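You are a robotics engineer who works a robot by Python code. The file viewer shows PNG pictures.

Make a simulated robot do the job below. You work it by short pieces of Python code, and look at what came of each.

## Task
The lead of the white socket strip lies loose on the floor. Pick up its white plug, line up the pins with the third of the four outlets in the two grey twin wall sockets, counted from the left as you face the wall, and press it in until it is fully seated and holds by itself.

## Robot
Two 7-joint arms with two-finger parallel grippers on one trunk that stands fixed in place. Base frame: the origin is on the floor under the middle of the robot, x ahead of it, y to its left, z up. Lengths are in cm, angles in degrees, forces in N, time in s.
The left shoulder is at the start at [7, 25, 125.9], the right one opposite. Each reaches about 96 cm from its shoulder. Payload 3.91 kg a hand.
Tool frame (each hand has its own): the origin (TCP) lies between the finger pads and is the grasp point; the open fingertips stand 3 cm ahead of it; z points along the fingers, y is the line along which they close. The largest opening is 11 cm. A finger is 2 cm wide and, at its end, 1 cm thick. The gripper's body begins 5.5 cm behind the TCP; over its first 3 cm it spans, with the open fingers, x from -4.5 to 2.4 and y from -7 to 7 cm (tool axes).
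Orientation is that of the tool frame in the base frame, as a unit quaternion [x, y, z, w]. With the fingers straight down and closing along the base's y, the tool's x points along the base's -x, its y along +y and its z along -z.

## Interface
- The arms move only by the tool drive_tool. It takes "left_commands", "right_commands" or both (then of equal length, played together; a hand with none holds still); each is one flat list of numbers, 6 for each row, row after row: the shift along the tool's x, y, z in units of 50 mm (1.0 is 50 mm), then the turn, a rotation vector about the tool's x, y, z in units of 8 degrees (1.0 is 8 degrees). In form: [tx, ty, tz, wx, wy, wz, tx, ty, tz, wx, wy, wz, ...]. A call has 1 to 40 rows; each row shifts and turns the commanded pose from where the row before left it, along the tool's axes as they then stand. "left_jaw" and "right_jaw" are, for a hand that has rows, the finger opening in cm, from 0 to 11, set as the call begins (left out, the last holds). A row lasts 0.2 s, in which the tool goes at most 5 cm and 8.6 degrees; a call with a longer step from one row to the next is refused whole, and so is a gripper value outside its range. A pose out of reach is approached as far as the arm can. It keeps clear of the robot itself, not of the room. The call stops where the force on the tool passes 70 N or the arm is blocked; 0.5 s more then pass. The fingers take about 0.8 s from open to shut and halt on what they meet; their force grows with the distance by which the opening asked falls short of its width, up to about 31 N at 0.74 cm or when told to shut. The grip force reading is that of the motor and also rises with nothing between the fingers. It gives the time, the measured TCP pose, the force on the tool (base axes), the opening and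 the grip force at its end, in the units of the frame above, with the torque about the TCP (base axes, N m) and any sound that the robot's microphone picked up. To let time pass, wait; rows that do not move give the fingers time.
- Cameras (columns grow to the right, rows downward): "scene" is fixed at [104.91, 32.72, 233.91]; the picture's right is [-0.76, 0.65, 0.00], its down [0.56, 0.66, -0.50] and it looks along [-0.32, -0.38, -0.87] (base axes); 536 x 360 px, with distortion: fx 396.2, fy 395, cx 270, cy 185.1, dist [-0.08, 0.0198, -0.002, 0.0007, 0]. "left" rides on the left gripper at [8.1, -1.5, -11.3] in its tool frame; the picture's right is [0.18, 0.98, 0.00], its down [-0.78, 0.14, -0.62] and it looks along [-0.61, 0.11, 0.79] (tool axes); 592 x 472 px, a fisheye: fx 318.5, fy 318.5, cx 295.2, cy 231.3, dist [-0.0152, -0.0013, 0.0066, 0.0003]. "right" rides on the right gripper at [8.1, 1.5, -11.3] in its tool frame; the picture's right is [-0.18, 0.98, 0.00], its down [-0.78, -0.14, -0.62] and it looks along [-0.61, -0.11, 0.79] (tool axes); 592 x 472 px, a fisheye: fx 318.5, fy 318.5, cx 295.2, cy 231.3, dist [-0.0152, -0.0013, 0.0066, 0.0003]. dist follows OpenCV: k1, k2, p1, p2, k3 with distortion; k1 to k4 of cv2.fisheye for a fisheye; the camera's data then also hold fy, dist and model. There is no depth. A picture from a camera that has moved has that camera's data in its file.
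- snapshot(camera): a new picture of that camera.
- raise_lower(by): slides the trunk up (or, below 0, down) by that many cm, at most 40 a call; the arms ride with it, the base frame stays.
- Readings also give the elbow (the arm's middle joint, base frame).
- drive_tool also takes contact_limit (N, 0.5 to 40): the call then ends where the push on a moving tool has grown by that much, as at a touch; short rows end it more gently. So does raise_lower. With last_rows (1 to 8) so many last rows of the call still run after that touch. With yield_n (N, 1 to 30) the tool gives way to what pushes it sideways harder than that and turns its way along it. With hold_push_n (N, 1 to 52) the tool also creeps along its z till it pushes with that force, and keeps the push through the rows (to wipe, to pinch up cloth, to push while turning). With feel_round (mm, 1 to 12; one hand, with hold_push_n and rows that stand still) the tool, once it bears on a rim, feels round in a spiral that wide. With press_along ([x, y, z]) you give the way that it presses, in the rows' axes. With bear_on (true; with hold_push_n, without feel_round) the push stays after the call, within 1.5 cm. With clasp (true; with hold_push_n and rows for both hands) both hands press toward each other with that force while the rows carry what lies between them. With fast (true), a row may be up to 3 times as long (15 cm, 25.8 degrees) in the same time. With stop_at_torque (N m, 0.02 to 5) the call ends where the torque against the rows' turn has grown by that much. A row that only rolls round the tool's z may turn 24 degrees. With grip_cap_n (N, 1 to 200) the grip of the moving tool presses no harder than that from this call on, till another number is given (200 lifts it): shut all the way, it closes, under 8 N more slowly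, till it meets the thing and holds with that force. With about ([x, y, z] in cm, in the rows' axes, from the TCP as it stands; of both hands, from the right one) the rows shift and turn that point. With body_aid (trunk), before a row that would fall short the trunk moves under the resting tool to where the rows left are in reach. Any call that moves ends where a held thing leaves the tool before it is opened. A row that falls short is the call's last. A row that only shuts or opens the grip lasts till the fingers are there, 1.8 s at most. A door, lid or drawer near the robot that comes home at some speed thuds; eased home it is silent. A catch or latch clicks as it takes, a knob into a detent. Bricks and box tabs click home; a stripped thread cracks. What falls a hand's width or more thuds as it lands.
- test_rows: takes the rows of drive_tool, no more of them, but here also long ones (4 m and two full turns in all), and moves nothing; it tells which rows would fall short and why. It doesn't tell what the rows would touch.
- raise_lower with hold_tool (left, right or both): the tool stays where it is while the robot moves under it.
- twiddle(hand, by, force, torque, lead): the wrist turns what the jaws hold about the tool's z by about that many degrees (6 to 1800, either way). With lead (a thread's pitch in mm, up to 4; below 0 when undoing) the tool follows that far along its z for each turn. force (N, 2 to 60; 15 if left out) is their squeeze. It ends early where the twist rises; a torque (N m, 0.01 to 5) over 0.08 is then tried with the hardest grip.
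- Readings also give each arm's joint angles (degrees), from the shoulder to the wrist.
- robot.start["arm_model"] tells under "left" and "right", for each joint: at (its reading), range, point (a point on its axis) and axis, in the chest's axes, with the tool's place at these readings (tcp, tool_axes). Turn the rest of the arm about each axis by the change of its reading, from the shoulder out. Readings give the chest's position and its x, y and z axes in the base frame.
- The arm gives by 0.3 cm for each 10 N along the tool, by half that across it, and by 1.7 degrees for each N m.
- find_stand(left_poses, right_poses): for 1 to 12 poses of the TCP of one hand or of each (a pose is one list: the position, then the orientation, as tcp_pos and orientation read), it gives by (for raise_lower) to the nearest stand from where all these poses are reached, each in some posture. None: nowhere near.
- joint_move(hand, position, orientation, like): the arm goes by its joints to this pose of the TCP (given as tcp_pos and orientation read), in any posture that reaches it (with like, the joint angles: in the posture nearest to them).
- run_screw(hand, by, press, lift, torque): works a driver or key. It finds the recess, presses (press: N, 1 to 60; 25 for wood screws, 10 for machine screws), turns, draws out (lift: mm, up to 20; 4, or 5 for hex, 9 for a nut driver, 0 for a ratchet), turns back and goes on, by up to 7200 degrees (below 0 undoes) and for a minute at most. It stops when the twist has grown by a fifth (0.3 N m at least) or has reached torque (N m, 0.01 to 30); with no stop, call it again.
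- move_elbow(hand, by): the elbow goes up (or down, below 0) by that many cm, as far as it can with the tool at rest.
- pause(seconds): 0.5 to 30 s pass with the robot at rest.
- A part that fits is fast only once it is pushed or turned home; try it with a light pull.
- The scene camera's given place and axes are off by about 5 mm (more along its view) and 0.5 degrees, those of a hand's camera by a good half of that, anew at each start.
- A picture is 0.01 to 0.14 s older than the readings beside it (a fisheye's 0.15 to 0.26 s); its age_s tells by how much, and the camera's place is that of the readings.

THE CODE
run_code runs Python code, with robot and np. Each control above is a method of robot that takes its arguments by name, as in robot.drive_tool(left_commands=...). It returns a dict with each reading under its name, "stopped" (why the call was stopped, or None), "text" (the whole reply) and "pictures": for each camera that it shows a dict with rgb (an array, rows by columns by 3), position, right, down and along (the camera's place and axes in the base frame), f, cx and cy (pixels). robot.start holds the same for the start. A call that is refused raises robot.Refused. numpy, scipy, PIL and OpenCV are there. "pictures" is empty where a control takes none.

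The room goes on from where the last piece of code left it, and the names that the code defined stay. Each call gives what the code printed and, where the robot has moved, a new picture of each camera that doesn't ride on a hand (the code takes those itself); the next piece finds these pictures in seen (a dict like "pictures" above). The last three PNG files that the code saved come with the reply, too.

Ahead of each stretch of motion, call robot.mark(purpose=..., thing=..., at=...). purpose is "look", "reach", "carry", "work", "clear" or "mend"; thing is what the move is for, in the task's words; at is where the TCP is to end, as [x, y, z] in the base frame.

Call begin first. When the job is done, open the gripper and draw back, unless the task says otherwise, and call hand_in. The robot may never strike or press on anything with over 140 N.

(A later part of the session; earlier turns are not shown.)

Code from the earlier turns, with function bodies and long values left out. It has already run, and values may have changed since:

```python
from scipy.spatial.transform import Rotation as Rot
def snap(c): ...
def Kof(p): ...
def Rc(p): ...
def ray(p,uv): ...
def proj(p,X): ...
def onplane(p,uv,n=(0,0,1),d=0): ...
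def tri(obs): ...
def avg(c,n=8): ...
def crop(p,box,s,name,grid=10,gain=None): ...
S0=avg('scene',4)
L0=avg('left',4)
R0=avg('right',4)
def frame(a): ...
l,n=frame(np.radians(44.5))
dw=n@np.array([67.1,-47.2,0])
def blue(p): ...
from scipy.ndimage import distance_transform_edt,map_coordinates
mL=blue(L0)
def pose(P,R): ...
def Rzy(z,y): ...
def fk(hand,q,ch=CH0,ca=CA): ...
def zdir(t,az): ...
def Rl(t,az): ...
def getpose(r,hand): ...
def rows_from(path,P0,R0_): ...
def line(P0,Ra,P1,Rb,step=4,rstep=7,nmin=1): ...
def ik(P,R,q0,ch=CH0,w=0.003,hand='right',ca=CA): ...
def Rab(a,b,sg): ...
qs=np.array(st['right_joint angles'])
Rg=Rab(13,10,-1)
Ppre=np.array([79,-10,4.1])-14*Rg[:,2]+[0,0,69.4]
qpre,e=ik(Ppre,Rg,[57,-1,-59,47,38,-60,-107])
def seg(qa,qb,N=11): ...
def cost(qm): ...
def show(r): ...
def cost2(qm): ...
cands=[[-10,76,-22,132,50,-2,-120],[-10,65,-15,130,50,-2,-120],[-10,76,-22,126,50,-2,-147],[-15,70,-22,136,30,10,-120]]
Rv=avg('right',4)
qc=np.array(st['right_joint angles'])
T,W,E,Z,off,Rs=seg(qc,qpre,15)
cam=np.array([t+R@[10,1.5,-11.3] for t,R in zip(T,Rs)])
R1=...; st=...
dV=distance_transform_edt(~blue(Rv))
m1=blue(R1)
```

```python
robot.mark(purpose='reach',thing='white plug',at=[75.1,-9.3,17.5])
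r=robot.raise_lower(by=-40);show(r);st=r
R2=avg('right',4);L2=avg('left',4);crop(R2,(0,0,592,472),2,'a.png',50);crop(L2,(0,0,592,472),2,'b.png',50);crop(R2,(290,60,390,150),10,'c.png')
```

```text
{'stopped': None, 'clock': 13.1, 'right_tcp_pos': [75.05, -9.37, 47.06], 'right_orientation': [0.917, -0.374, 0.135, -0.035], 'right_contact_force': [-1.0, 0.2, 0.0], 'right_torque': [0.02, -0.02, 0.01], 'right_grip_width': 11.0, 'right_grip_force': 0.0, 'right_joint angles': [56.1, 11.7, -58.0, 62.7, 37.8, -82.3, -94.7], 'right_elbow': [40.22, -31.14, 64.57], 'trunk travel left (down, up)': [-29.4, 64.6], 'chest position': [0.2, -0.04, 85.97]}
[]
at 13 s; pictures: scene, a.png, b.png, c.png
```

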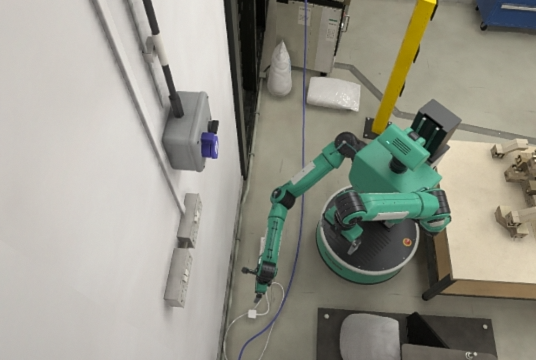

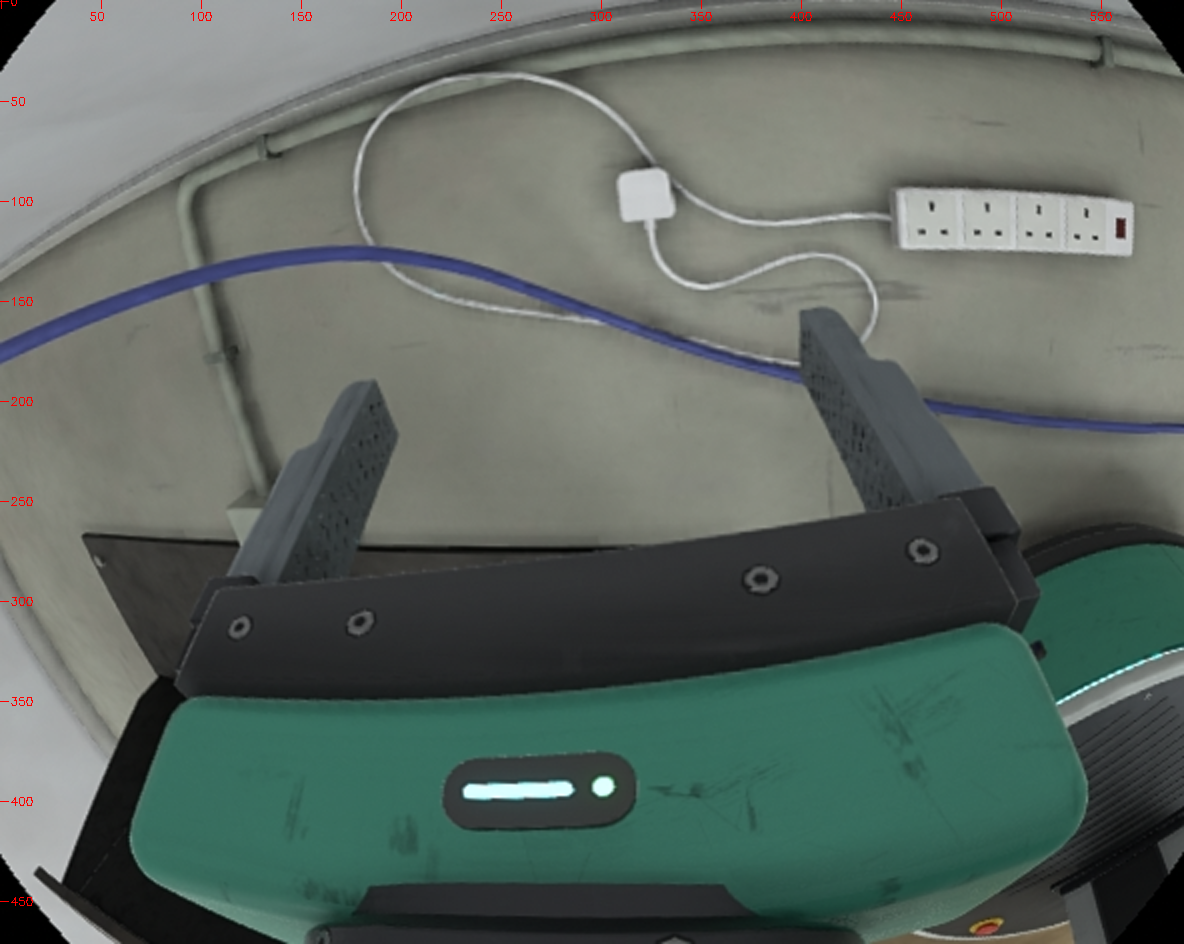

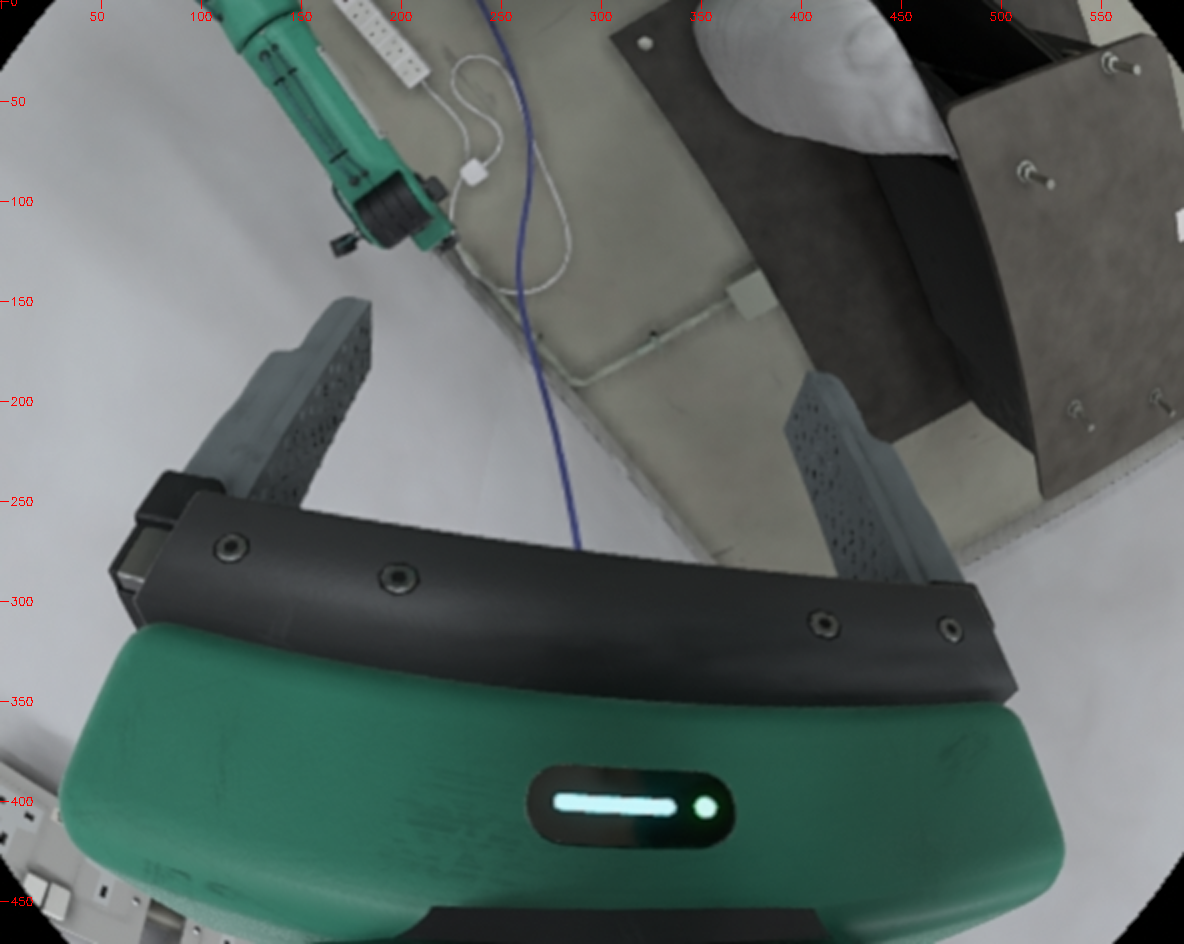

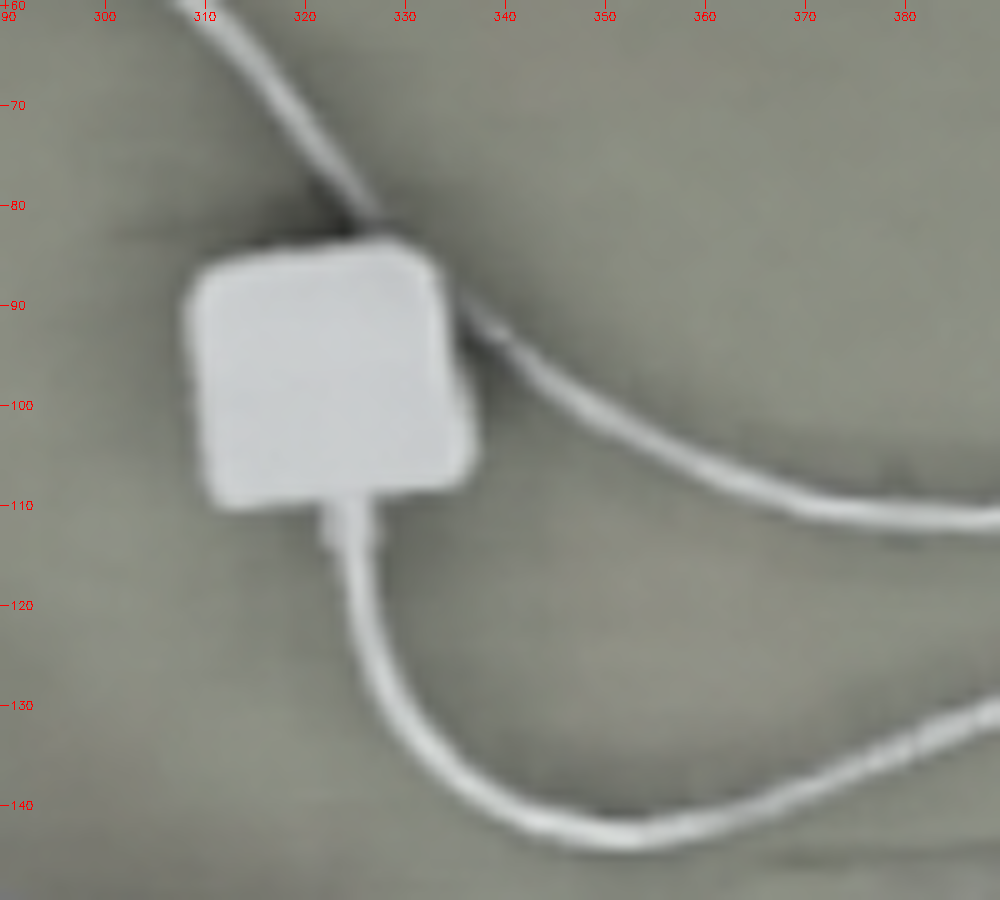

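```python
errs={}
for z in (40,50,60,75):
    a=onplane(S0,(451.7,276.7),d=z);b=onplane(S0,(436.7,173),d=z);c=onplane(R1,(535,446),d=z)
    d=(b-a)/np.linalg.norm(b-a);errs[z]=np.cross(d,c-a)[2];print(z,c,errs[z])
crop(L2,(0,370,130,472),8,'b.png')
if min(errs,key=lambda z:abs(errs[z]))<=50:
    r=robot.raise_lower(by=-29.4);show(r);st=r
    R3=avg('right',6);L3=avg('left',4);crop(R3,(0,0,592,472),2,'a.png',50);crop(R3,(235,65,345,165),10,'c.png')
```

```text
40 [-86.026  30.069  40.   ] -46.32165096188018
50 [-58.675  22.39   50.   ] -26.00397121226235
60 [-31.324  14.71   60.   ] -5.686291462644537
75 [ 9.702  3.191 75.   ] 24.790228161782203
at 13 s; pictures: b.png
```

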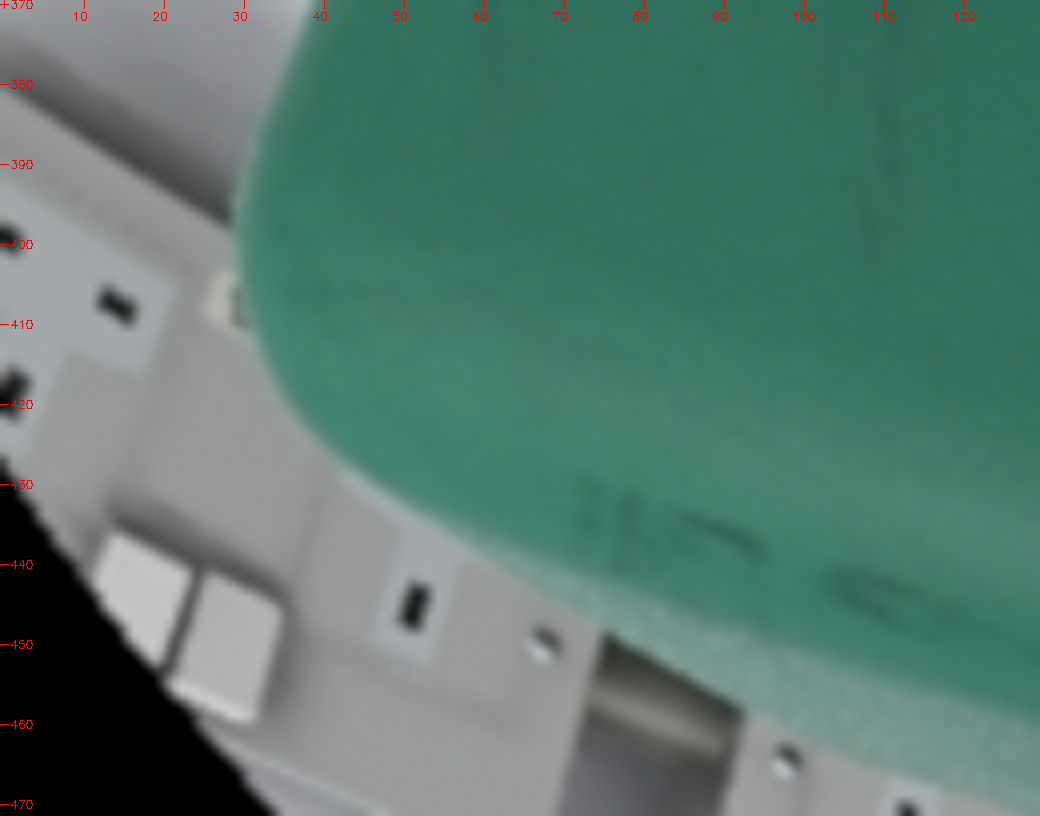

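```python
r=robot.raise_lower(by=-29.4);show(r);st=r
R3=avg('right',6);L3=avg('left',4);crop(R3,(0,0,592,472),2,'a.png',50);crop(R3,(225,65,335,165),10,'c.png');crop(L3,(0,0,592,472),2,'b.png',50)
```

```text
{'stopped': None, 'clock': 17.0, 'right_tcp_pos': [75.11, -9.45, 17.71], 'right_orientation': [0.917, -0.375, 0.135, -0.034], 'right_contact_force': [-0.5, 0.0, 0.5], 'right_torque': [-0.02, -0.01, 0.02], 'right_grip_width': 11.0, 'right_grip_force': 0.0, 'right_joint angles': [56.1, 11.6, -57.7, 62.7, 37.6, -82.5, -95.0], 'right_elbow': [40.57, -31.13, 35.52], 'trunk travel left (down, up)': [0.0, 94.0], 'chest position': [0.19, -0.0, 56.56]}
[]
at 17 s; pictures: scene, a.png, c.png, b.png
```

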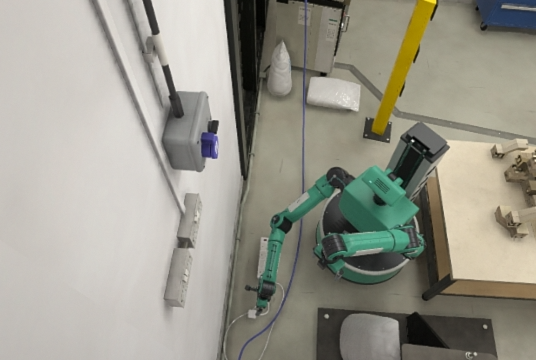

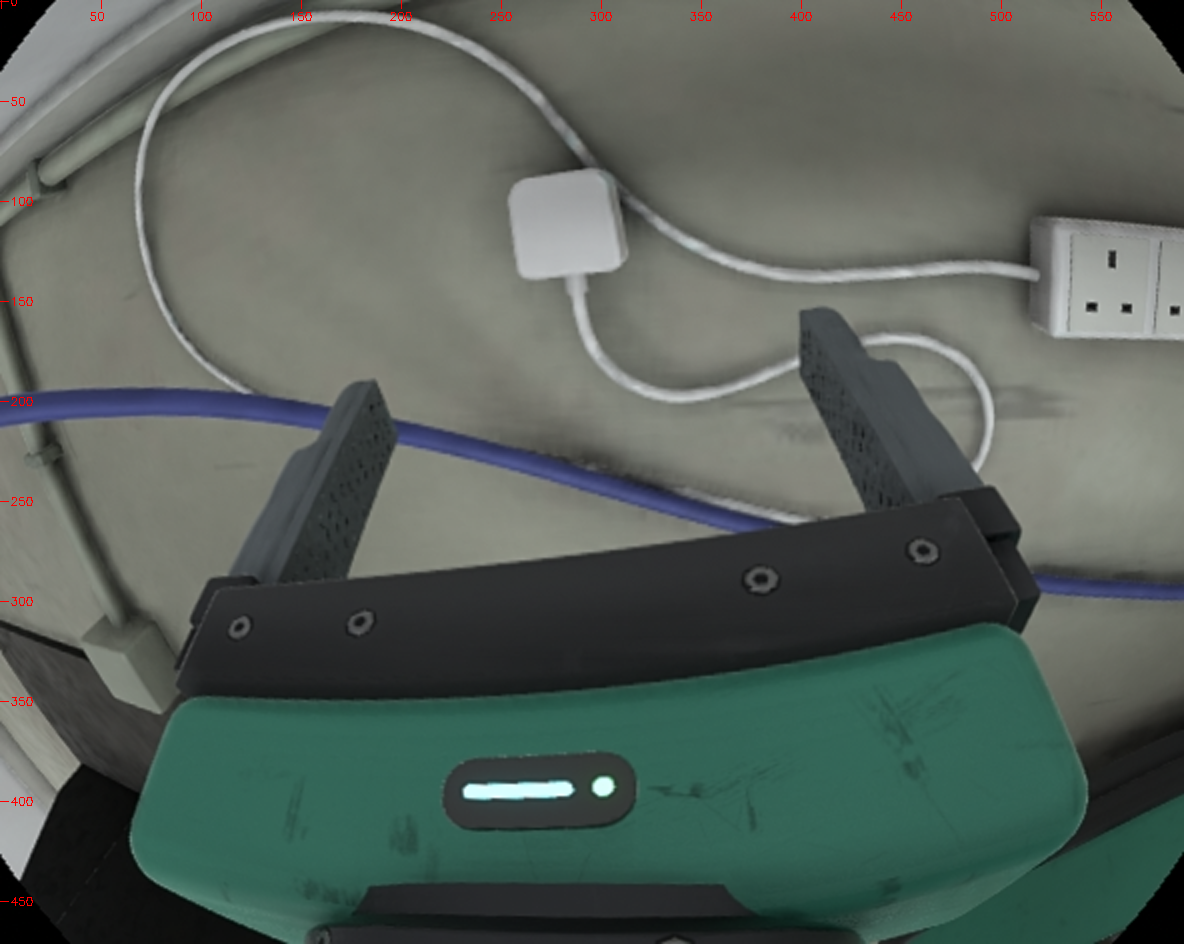

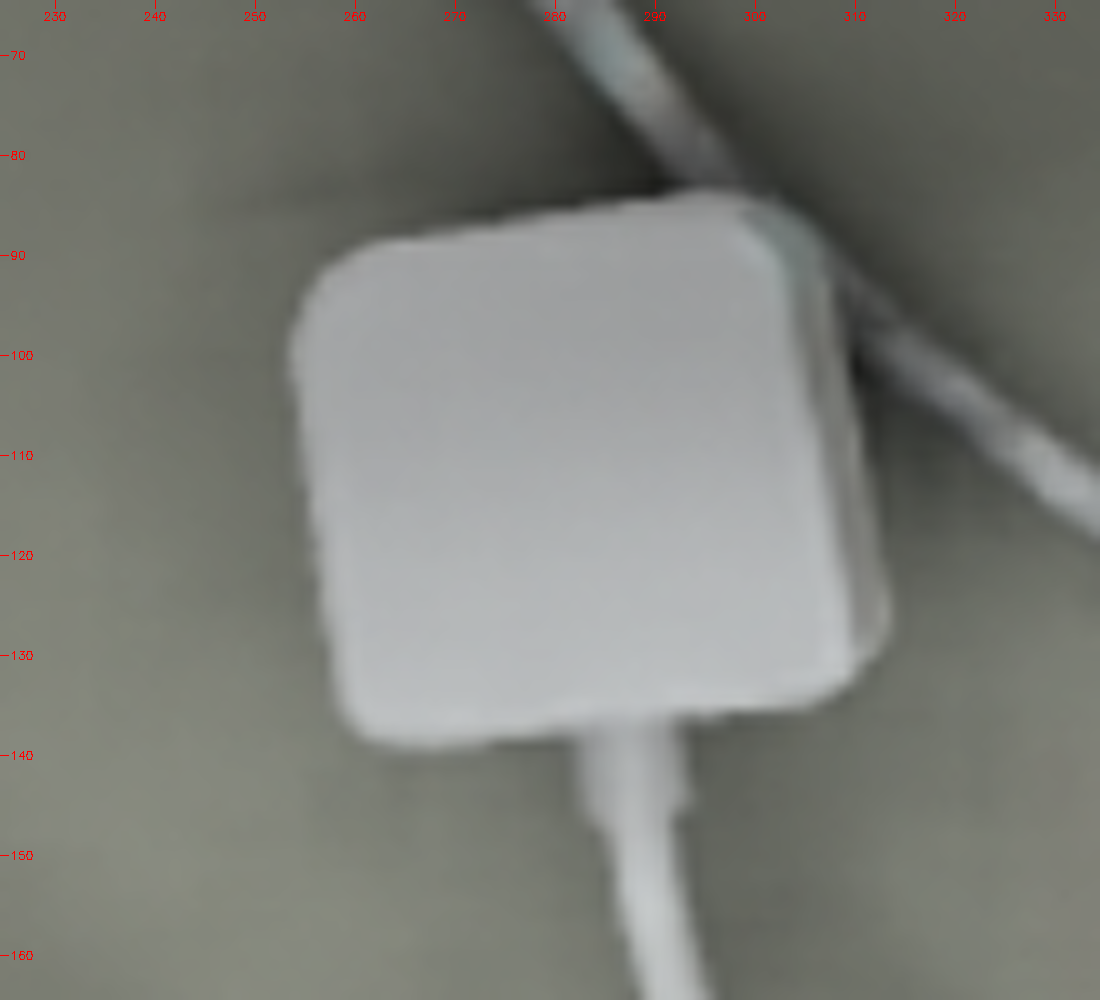

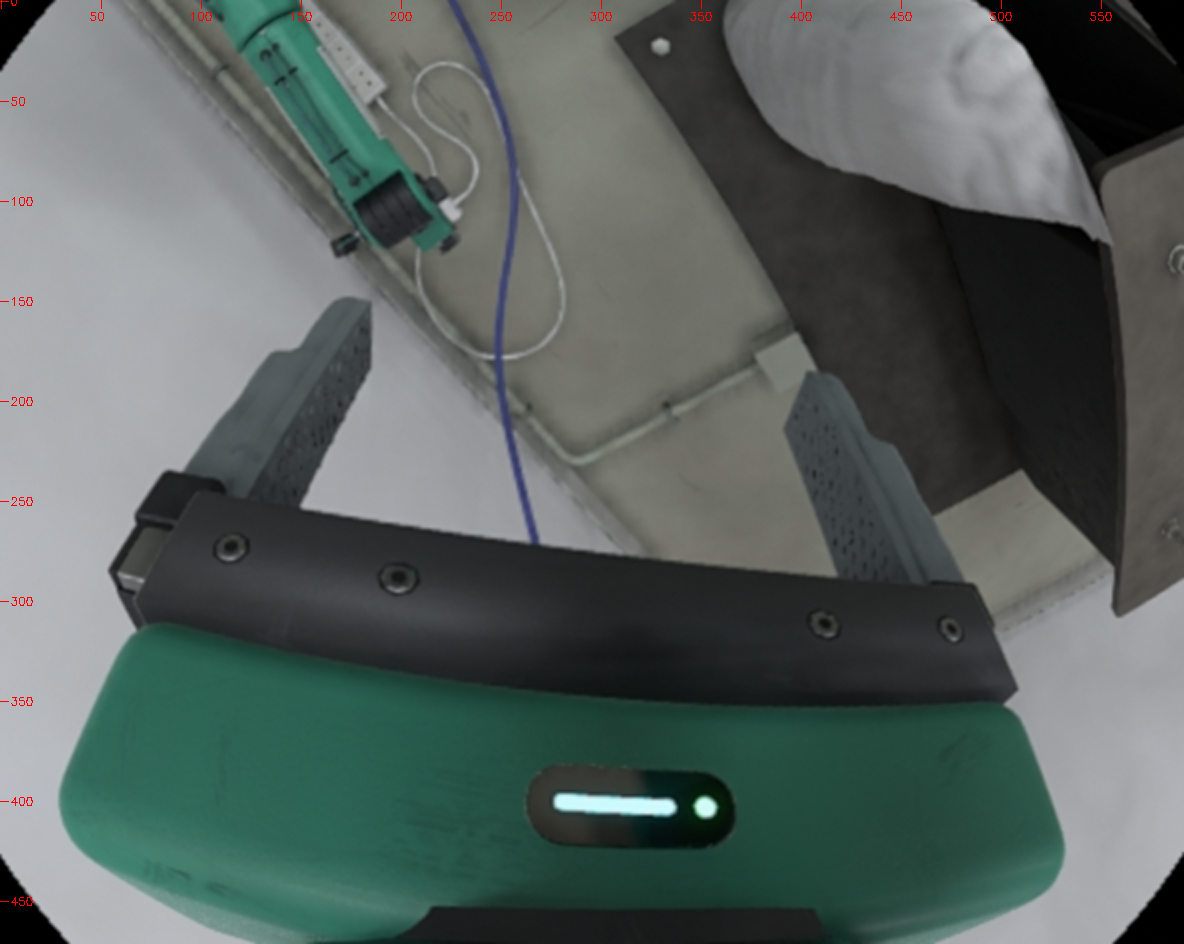

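```python
X,e=tri([(R3,(281.3,111.7)),(R2,(321.6,96.8)),(R1,(338.0,91.4)),(Rv,(553,177))]);print(X,e)
for z in (3,4,4.5):
    pts=onplane(R3,[(256,113),(306.3,110),(279,86.3),(284,136.5),(281.3,111.7),(254,100),(258.3,132),(263,88.5),(293,83.6)],d=z)
    print(z,pts[4],np.linalg.norm(pts[0]-pts[1]),np.linalg.norm(pts[2]-pts[3]),np.degrees(np.arctan2(*(pts[5]-pts[6])[[1,0]])),np.degrees(np.arctan2(*(pts[7]-pts[8])[[1,0]])))
print(R3['position'])
P0,Ra=getpose(st,'right')
print('cam in tool',Ra.T@(R3['position']-P0),Ra.T@Rc(R3))
for x in (1,-1):
    for y in (5.5,-5.5): print(x,y,proj(R3,P0+Ra@[x,y,3]),proj(R3,P0+Ra@[x,y,0]))
crop(R3,(130,170,230,270),9,'a.png',gain=1);crop(R3,(380,140,480,240),9,'b.png',gain=1);crop(Rv,(535,158,572,198),24,'c.png',5,gain=1)
```

```text
[80.426 -9.396  3.129] [array([-2.345,  1.148]), array([0.441, 0.857]), array([-0.052,  0.052]), array([ 0.821, -0.191])]
3 [80.338 -9.572  3.   ] 4.51539682323355 4.515090197434249 -47.269623221882995 44.989342585781074
4 [80.194 -9.798  4.   ] 4.349572481579736 4.349277116367982 -47.26962322188311 44.98934258578108
4.5 [80.122 -9.911  4.5  ] 4.26666031075283 4.2663705758348485 -47.26962322188303 44.98934258578085
[ 76.41 -15.73  30.23]
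cam in tool [  8.038   1.573 -11.436] [[-0.177 -0.775 -0.607]
 [ 0.984 -0.139 -0.11 ]
 [ 0.001 -0.616  0.787]]
1 5.5 [396.39  152.506] [414.785 181.317]
1 -5.5 [189.645 185.731] [172.732 218.159]
-1 5.5 [396.906 186.003] [413.206 218.573]
-1 -5.5 [201.598 215.348] [188.152 250.069]
at 17 s; pictures: a.png, b.png, c.png
```

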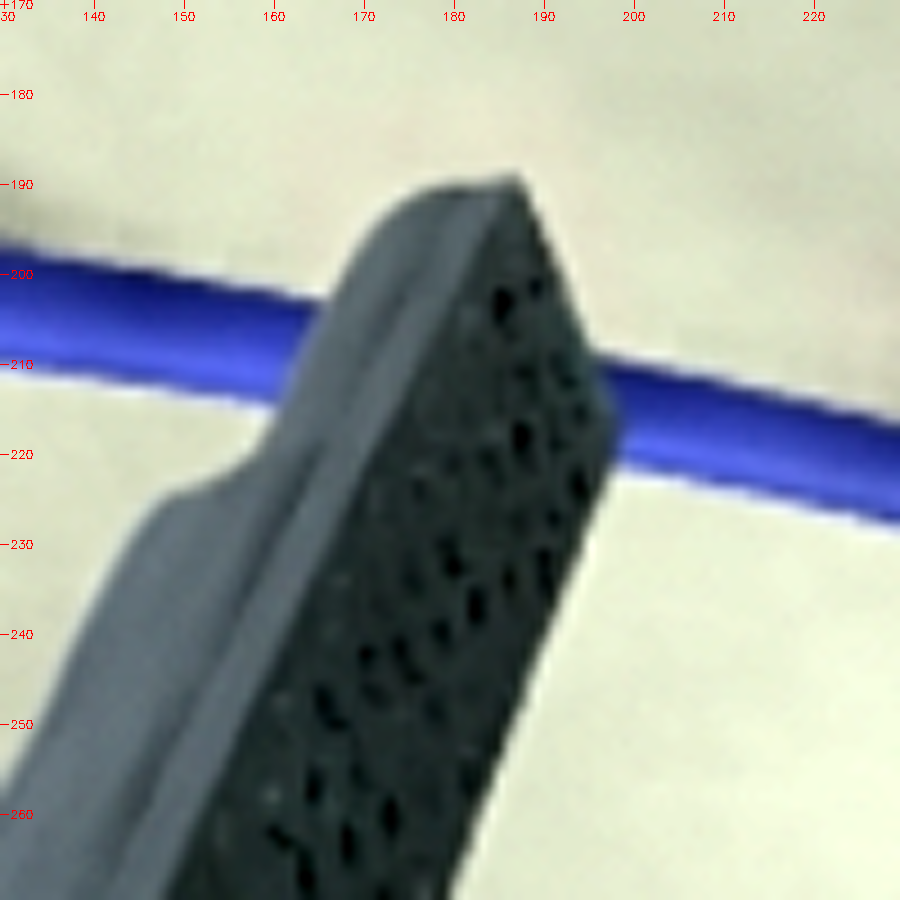

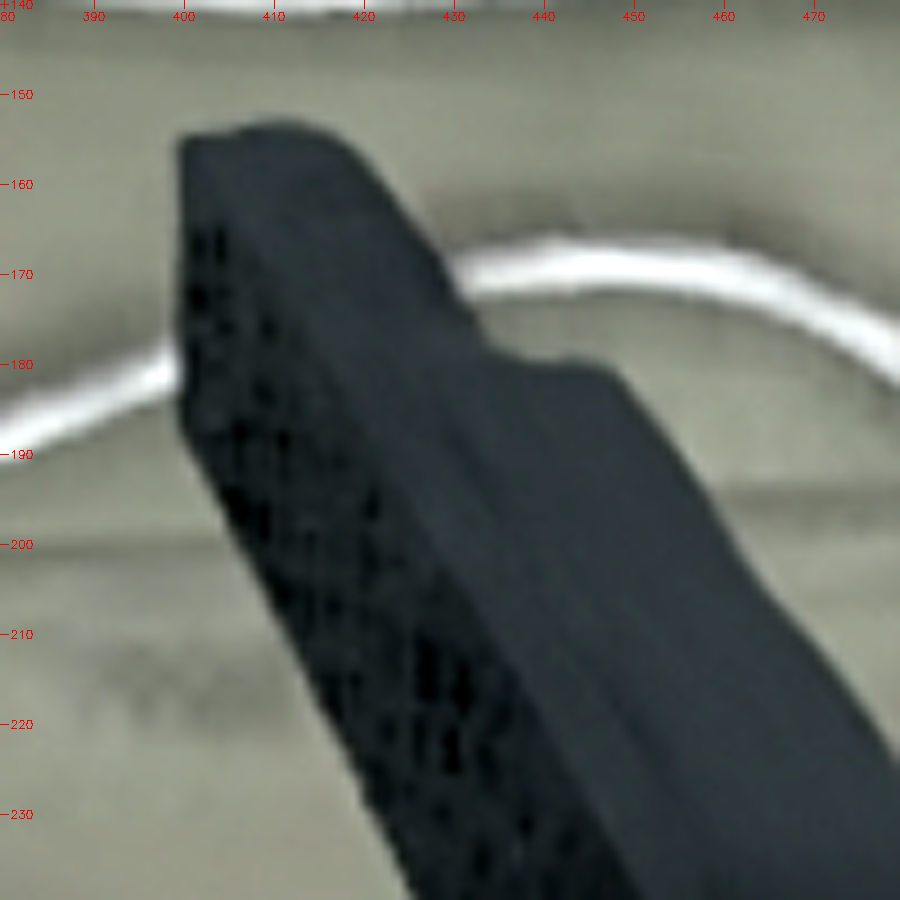

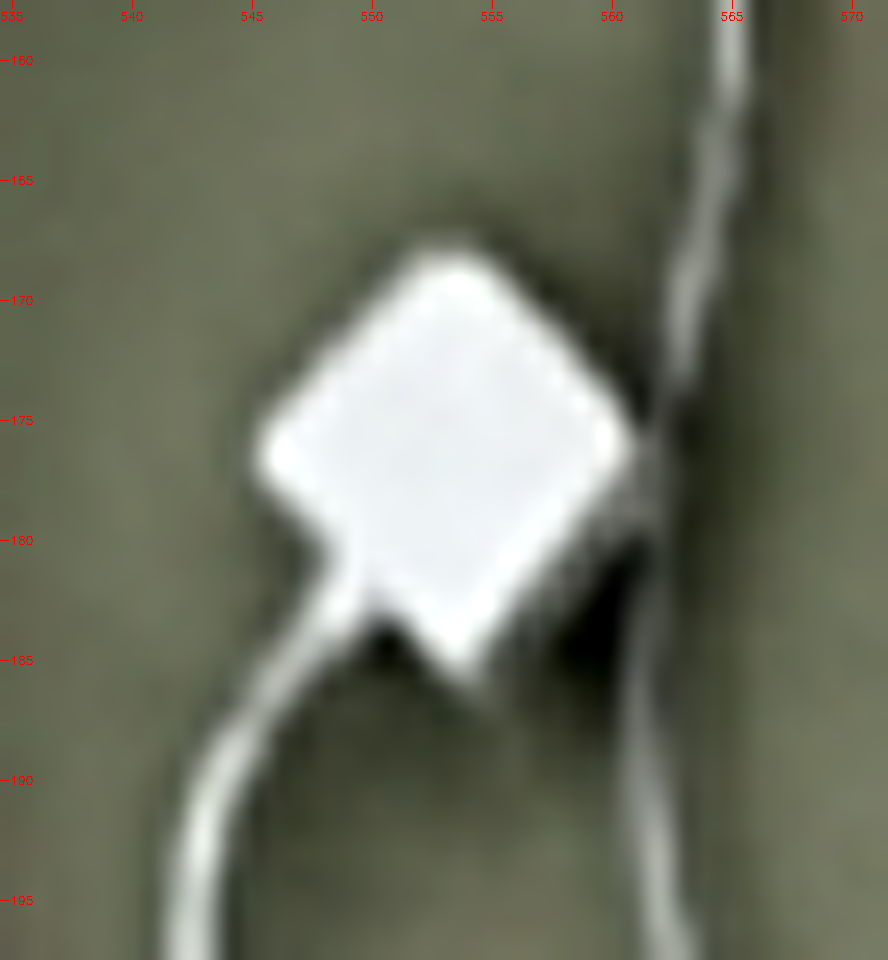

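```python
R3=avg('right',16)
def crop2(p,box,s,name,lo,hi,grid=10):
    q=dict(p);q['rgb']=np.clip((p['rgb'].astype(float)-lo)/(hi-lo)*255,0,255).astype(np.uint8);return crop(q,box,s,name,grid)
crop2(R3,(243,72,323,157),12,'a.png',130,200)
crop2(R2,(300,76,345,121),22,'b.png',150,215,5)
def blob(p,uv,r=4,dark=True):
    g=p['rgb'].astype(float).mean(2);u,v=uv
    for i in range(3):
        x,y=int(round(u)),int(round(v));w=g[y-r:y+r+1,x-r:x+r+1]
        if not dark: w=-w
        bg=np.median(np.r_[w[0],w[-1],w[:,0],w[:,-1]]);m=np.clip(bg-w-.25*(bg-w.min()),0,None)
        yy,xx=np.mgrid[y-r:y+r+1,x-r:x+r+1];u,v=(m*xx).sum()/m.sum(),(m*yy).sum()/m.sum()
    return np.array([u,v])
F={}
F['e1']=[(R3,blob(R3,(556,129),7)),(R2,blob(R2,(466,103),5)),(R1,blob(R1,(424,93.5),3))]
F['n1']=[(R3,blob(R3,(546,153),6)),(R2,blob(R2,(460.5,115.5),4)),(R1,blob(R1,(421,101.5),2))]
F['l1']=[(R3,blob(R3,(563,154),6)),(R2,blob(R2,(472,116),4)),(R1,blob(R1,(428.5,101.5),2))]
F['sw']=[(R2,blob(R2,(560,114),7)),(R1,blob(R1,(488,98.5),4)),(R0,blob(R0,(258,73.3),3))]
F['bolt']=[(R1,blob(R1,(359,221),6,False)),(R0,blob(R0,(372,62),4,False))]
F['bolt2']=[(R1,blob(R1,(106.5,234.5),4,False)),(R0,blob(R0,(493,179),3,False)),(Rv,blob(Rv,(362,115),3,False)),(R2,blob(R2,(49.5,280),4,False))]
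F['corner']=[(R1,(99.5,224.3)),(R0,(491.3,186)),(Rv,(365,105.5)),(R2,(41,266.5))]
for k,v in F.items(): print(k,*tri(v))
```

```text
e1 [ 61.109 -25.649   3.84 ] [array([-0.209,  0.253]), array([0.232, 0.091]), array([-0.107, -0.154])]
n1 [ 60.266 -23.299   3.83 ] [array([-0.206,  0.459]), array([0.009, 0.139]), array([ 0.021, -0.249])]
l1 [ 58.659 -24.868   3.678] [array([-0.405,  0.301]), array([0.474, 0.109]), array([-0.192, -0.185])]
sw [ 44.654 -40.262   1.747] [array([-1.237, -0.132]), array([ 1.278, -0.034]), array([0.309, 0.149])]
bolt [48.132 19.223  0.586] [array([ 0.992, -0.677]), array([0.779, 0.194])]
bolt2 [128.78   98.18    6.352] [array([ 2.797, -0.457]), array([0.992, 2.864]), array([1.431, 1.217]), array([-0.973,  1.603])]
corner [136.67  100.324   0.446] [array([-0.249,  0.428]), array([-0.03 ,  1.541]), array([1.126, 1.015]), array([0.48 , 1.024])]
at 17 s; pictures: a.png, b.png
```

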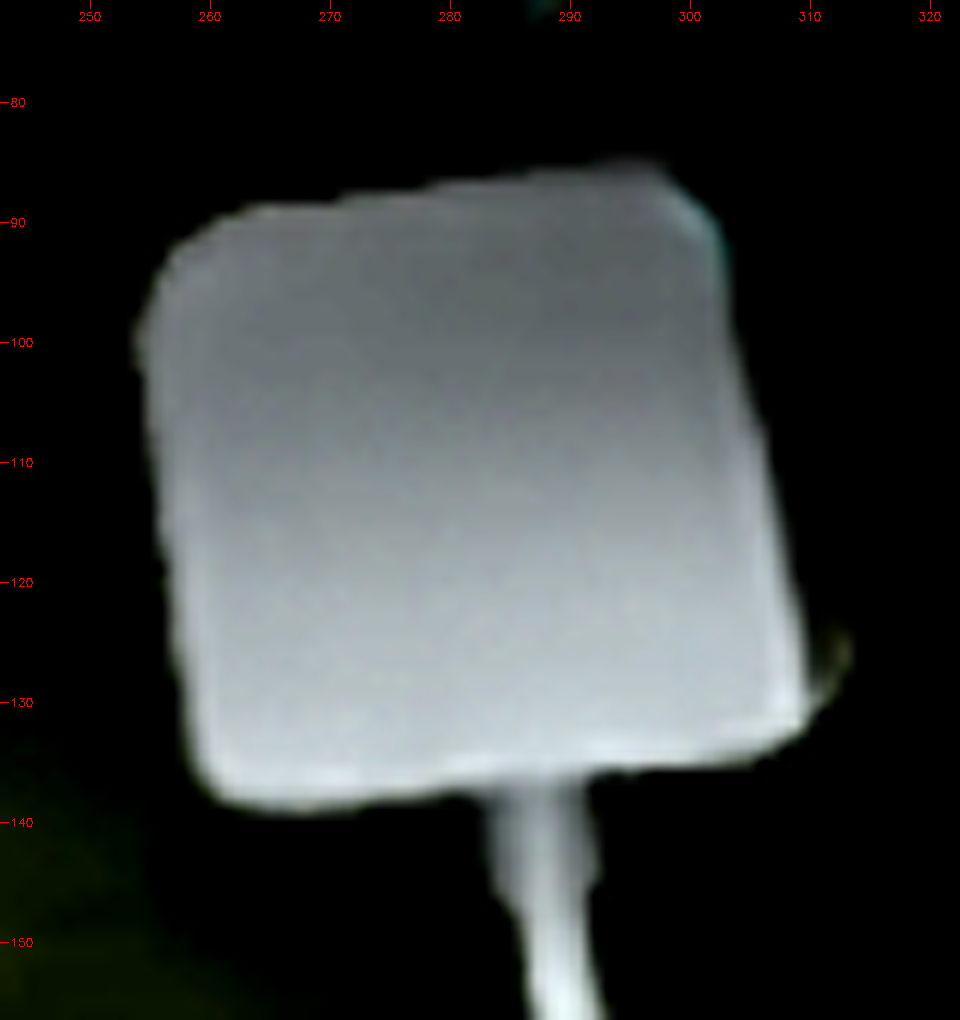

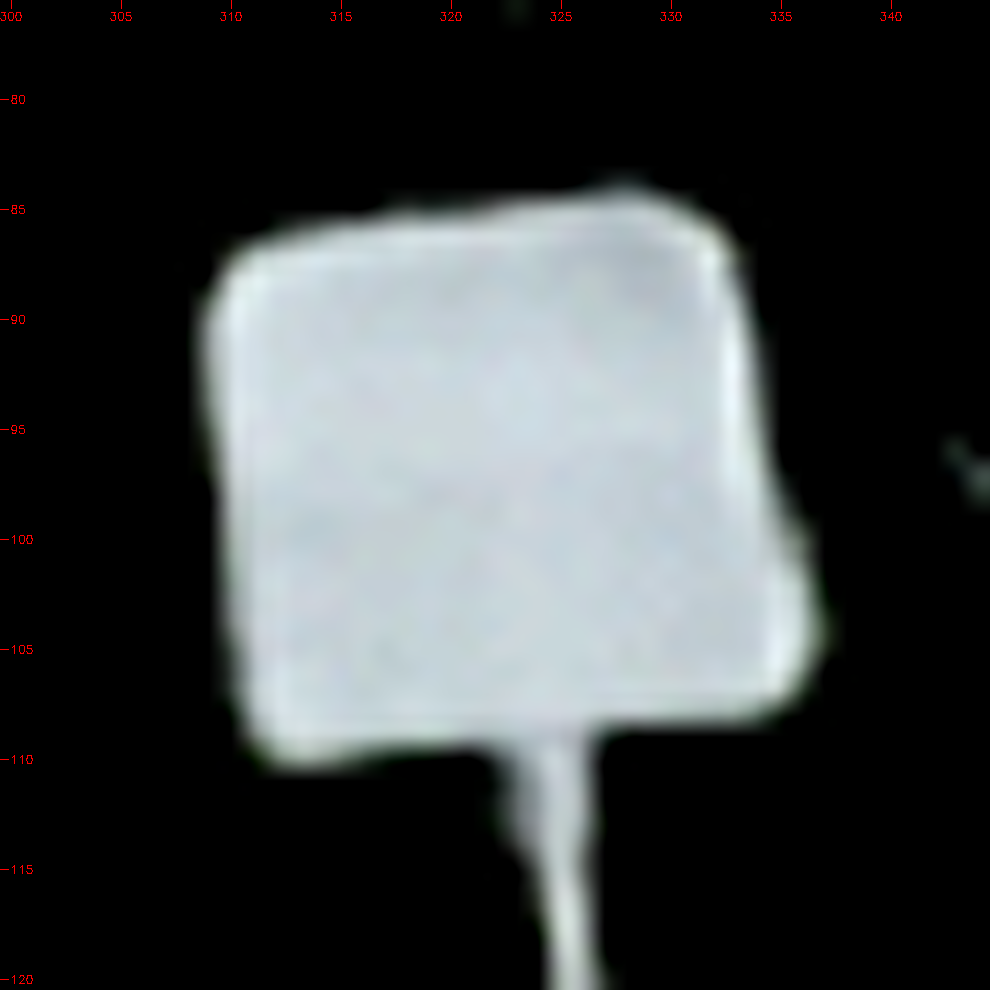

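```python
Cg=np.array([80.3,-9.6,2.9])
Rg=Rab(22,9,1);Pg=Cg-2.2*Rg[:,2];Pp=Cg-6.5*Rg[:,2]
print(Pg,Pp,np.linalg.norm(Pg-19*Rg[:,2]-[6.9,-24.95,56.56]))
P0,Ra=getpose(st,'right')
Rb=Rg@Rot.from_euler('z',-180,degrees=True).as_matrix()
rv=Rot.from_matrix(Ra.T@Rb).as_rotvec();N=22
path=[(P0+(Pp-P0)*s,Ra@Rot.from_rotvec(rv*s).as_matrix()@Rot.from_euler('z',180*s,degrees=True).as_matrix()) for s in np.arange(1,N+1)/N]
print(robot.test_rows(right_commands=rows_from(path+line(Pp,Rg,Pg,Rg,1),P0,Ra))['text'])
print(robot.test_rows(right_commands=rows_from(path+line(Pp,Rg,Pg+[0,0,-.7],Rg,1),P0,Ra))['text'])
hose=np.array([[100.5,8,28],[95.5,4.4,22.5],[89.4,2.5,15.9],[85.3,2.3,11.3],[81.3,2.1,7.3],[76.5,1.5,3.5],[72,.9,1]])
for Pq,Rq in path[::3]+[(Pg,Rg)]:
    h=(hose-Pq)@Rq;d=np.maximum(np.maximum([-4.5,-8.5,-14]-h,h-[3,8.5,-5.5]),0);print(np.linalg.norm(d,axis=1).min().round(1),np.linalg.norm(h-[8.1,1.5,-11.3],axis=1).min().round(1))
```

```text
[79.5   -9.242  4.918] [77.938 -8.544  8.863] 76.41774839464256
every row is in reach
every row is in reach
13.9 26.9
12.1 28.1
12.5 27.9
13.5 26.4
11.2 23.7
8.3 20.5
7.0 17.5
6.3 14.7
3.5 10.7
at 17 s; pictures: scene
```

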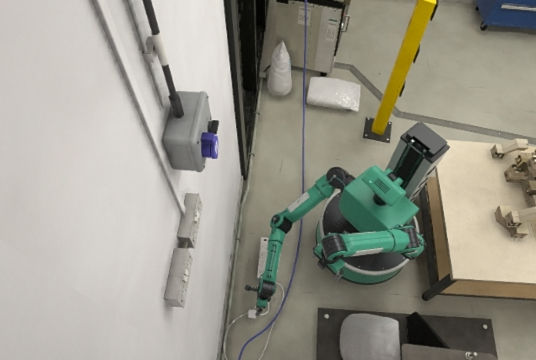

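```python
robot.mark(purpose='reach',thing='white plug',at=[float(x) for x in Pg])
r=robot.drive_tool(right_commands=rows_from(path,P0,Ra),right_jaw=7.0);show(r);st=r
cmdP,cmdR=path[-1]
R4=avg('right',12);crop(R4,(0,0,592,472),2,'a.png',50);crop(R4,(235,100,365,230),8,'b.png')
```

```text
{'stopped': None, 'clock': 22.4, 'right_tcp_pos': [78.01, -8.49, 8.78], 'right_orientation': [0.363, 0.908, -0.009, 0.206], 'right_contact_force': [-0.4, 1.1, -1.0], 'right_torque': [0.01, 0.0, 0.01], 'right_grip_width': 6.97, 'right_grip_force': 0.0, 'right_joint angles': [45.7, -7.4, -25.0, 42.3, -5.3, -70.9, 69.2], 'right_elbow': [36.44, -19.25, 30.2], 'trunk travel left (down, up)': [0.0, 94.0], 'chest position': [0.18, 0.02, 56.54]}
["right joints allow a turn about the tool's z of: [110.0, -260.0]"]
at 22 s; pictures: scene, a.png, b.png
```

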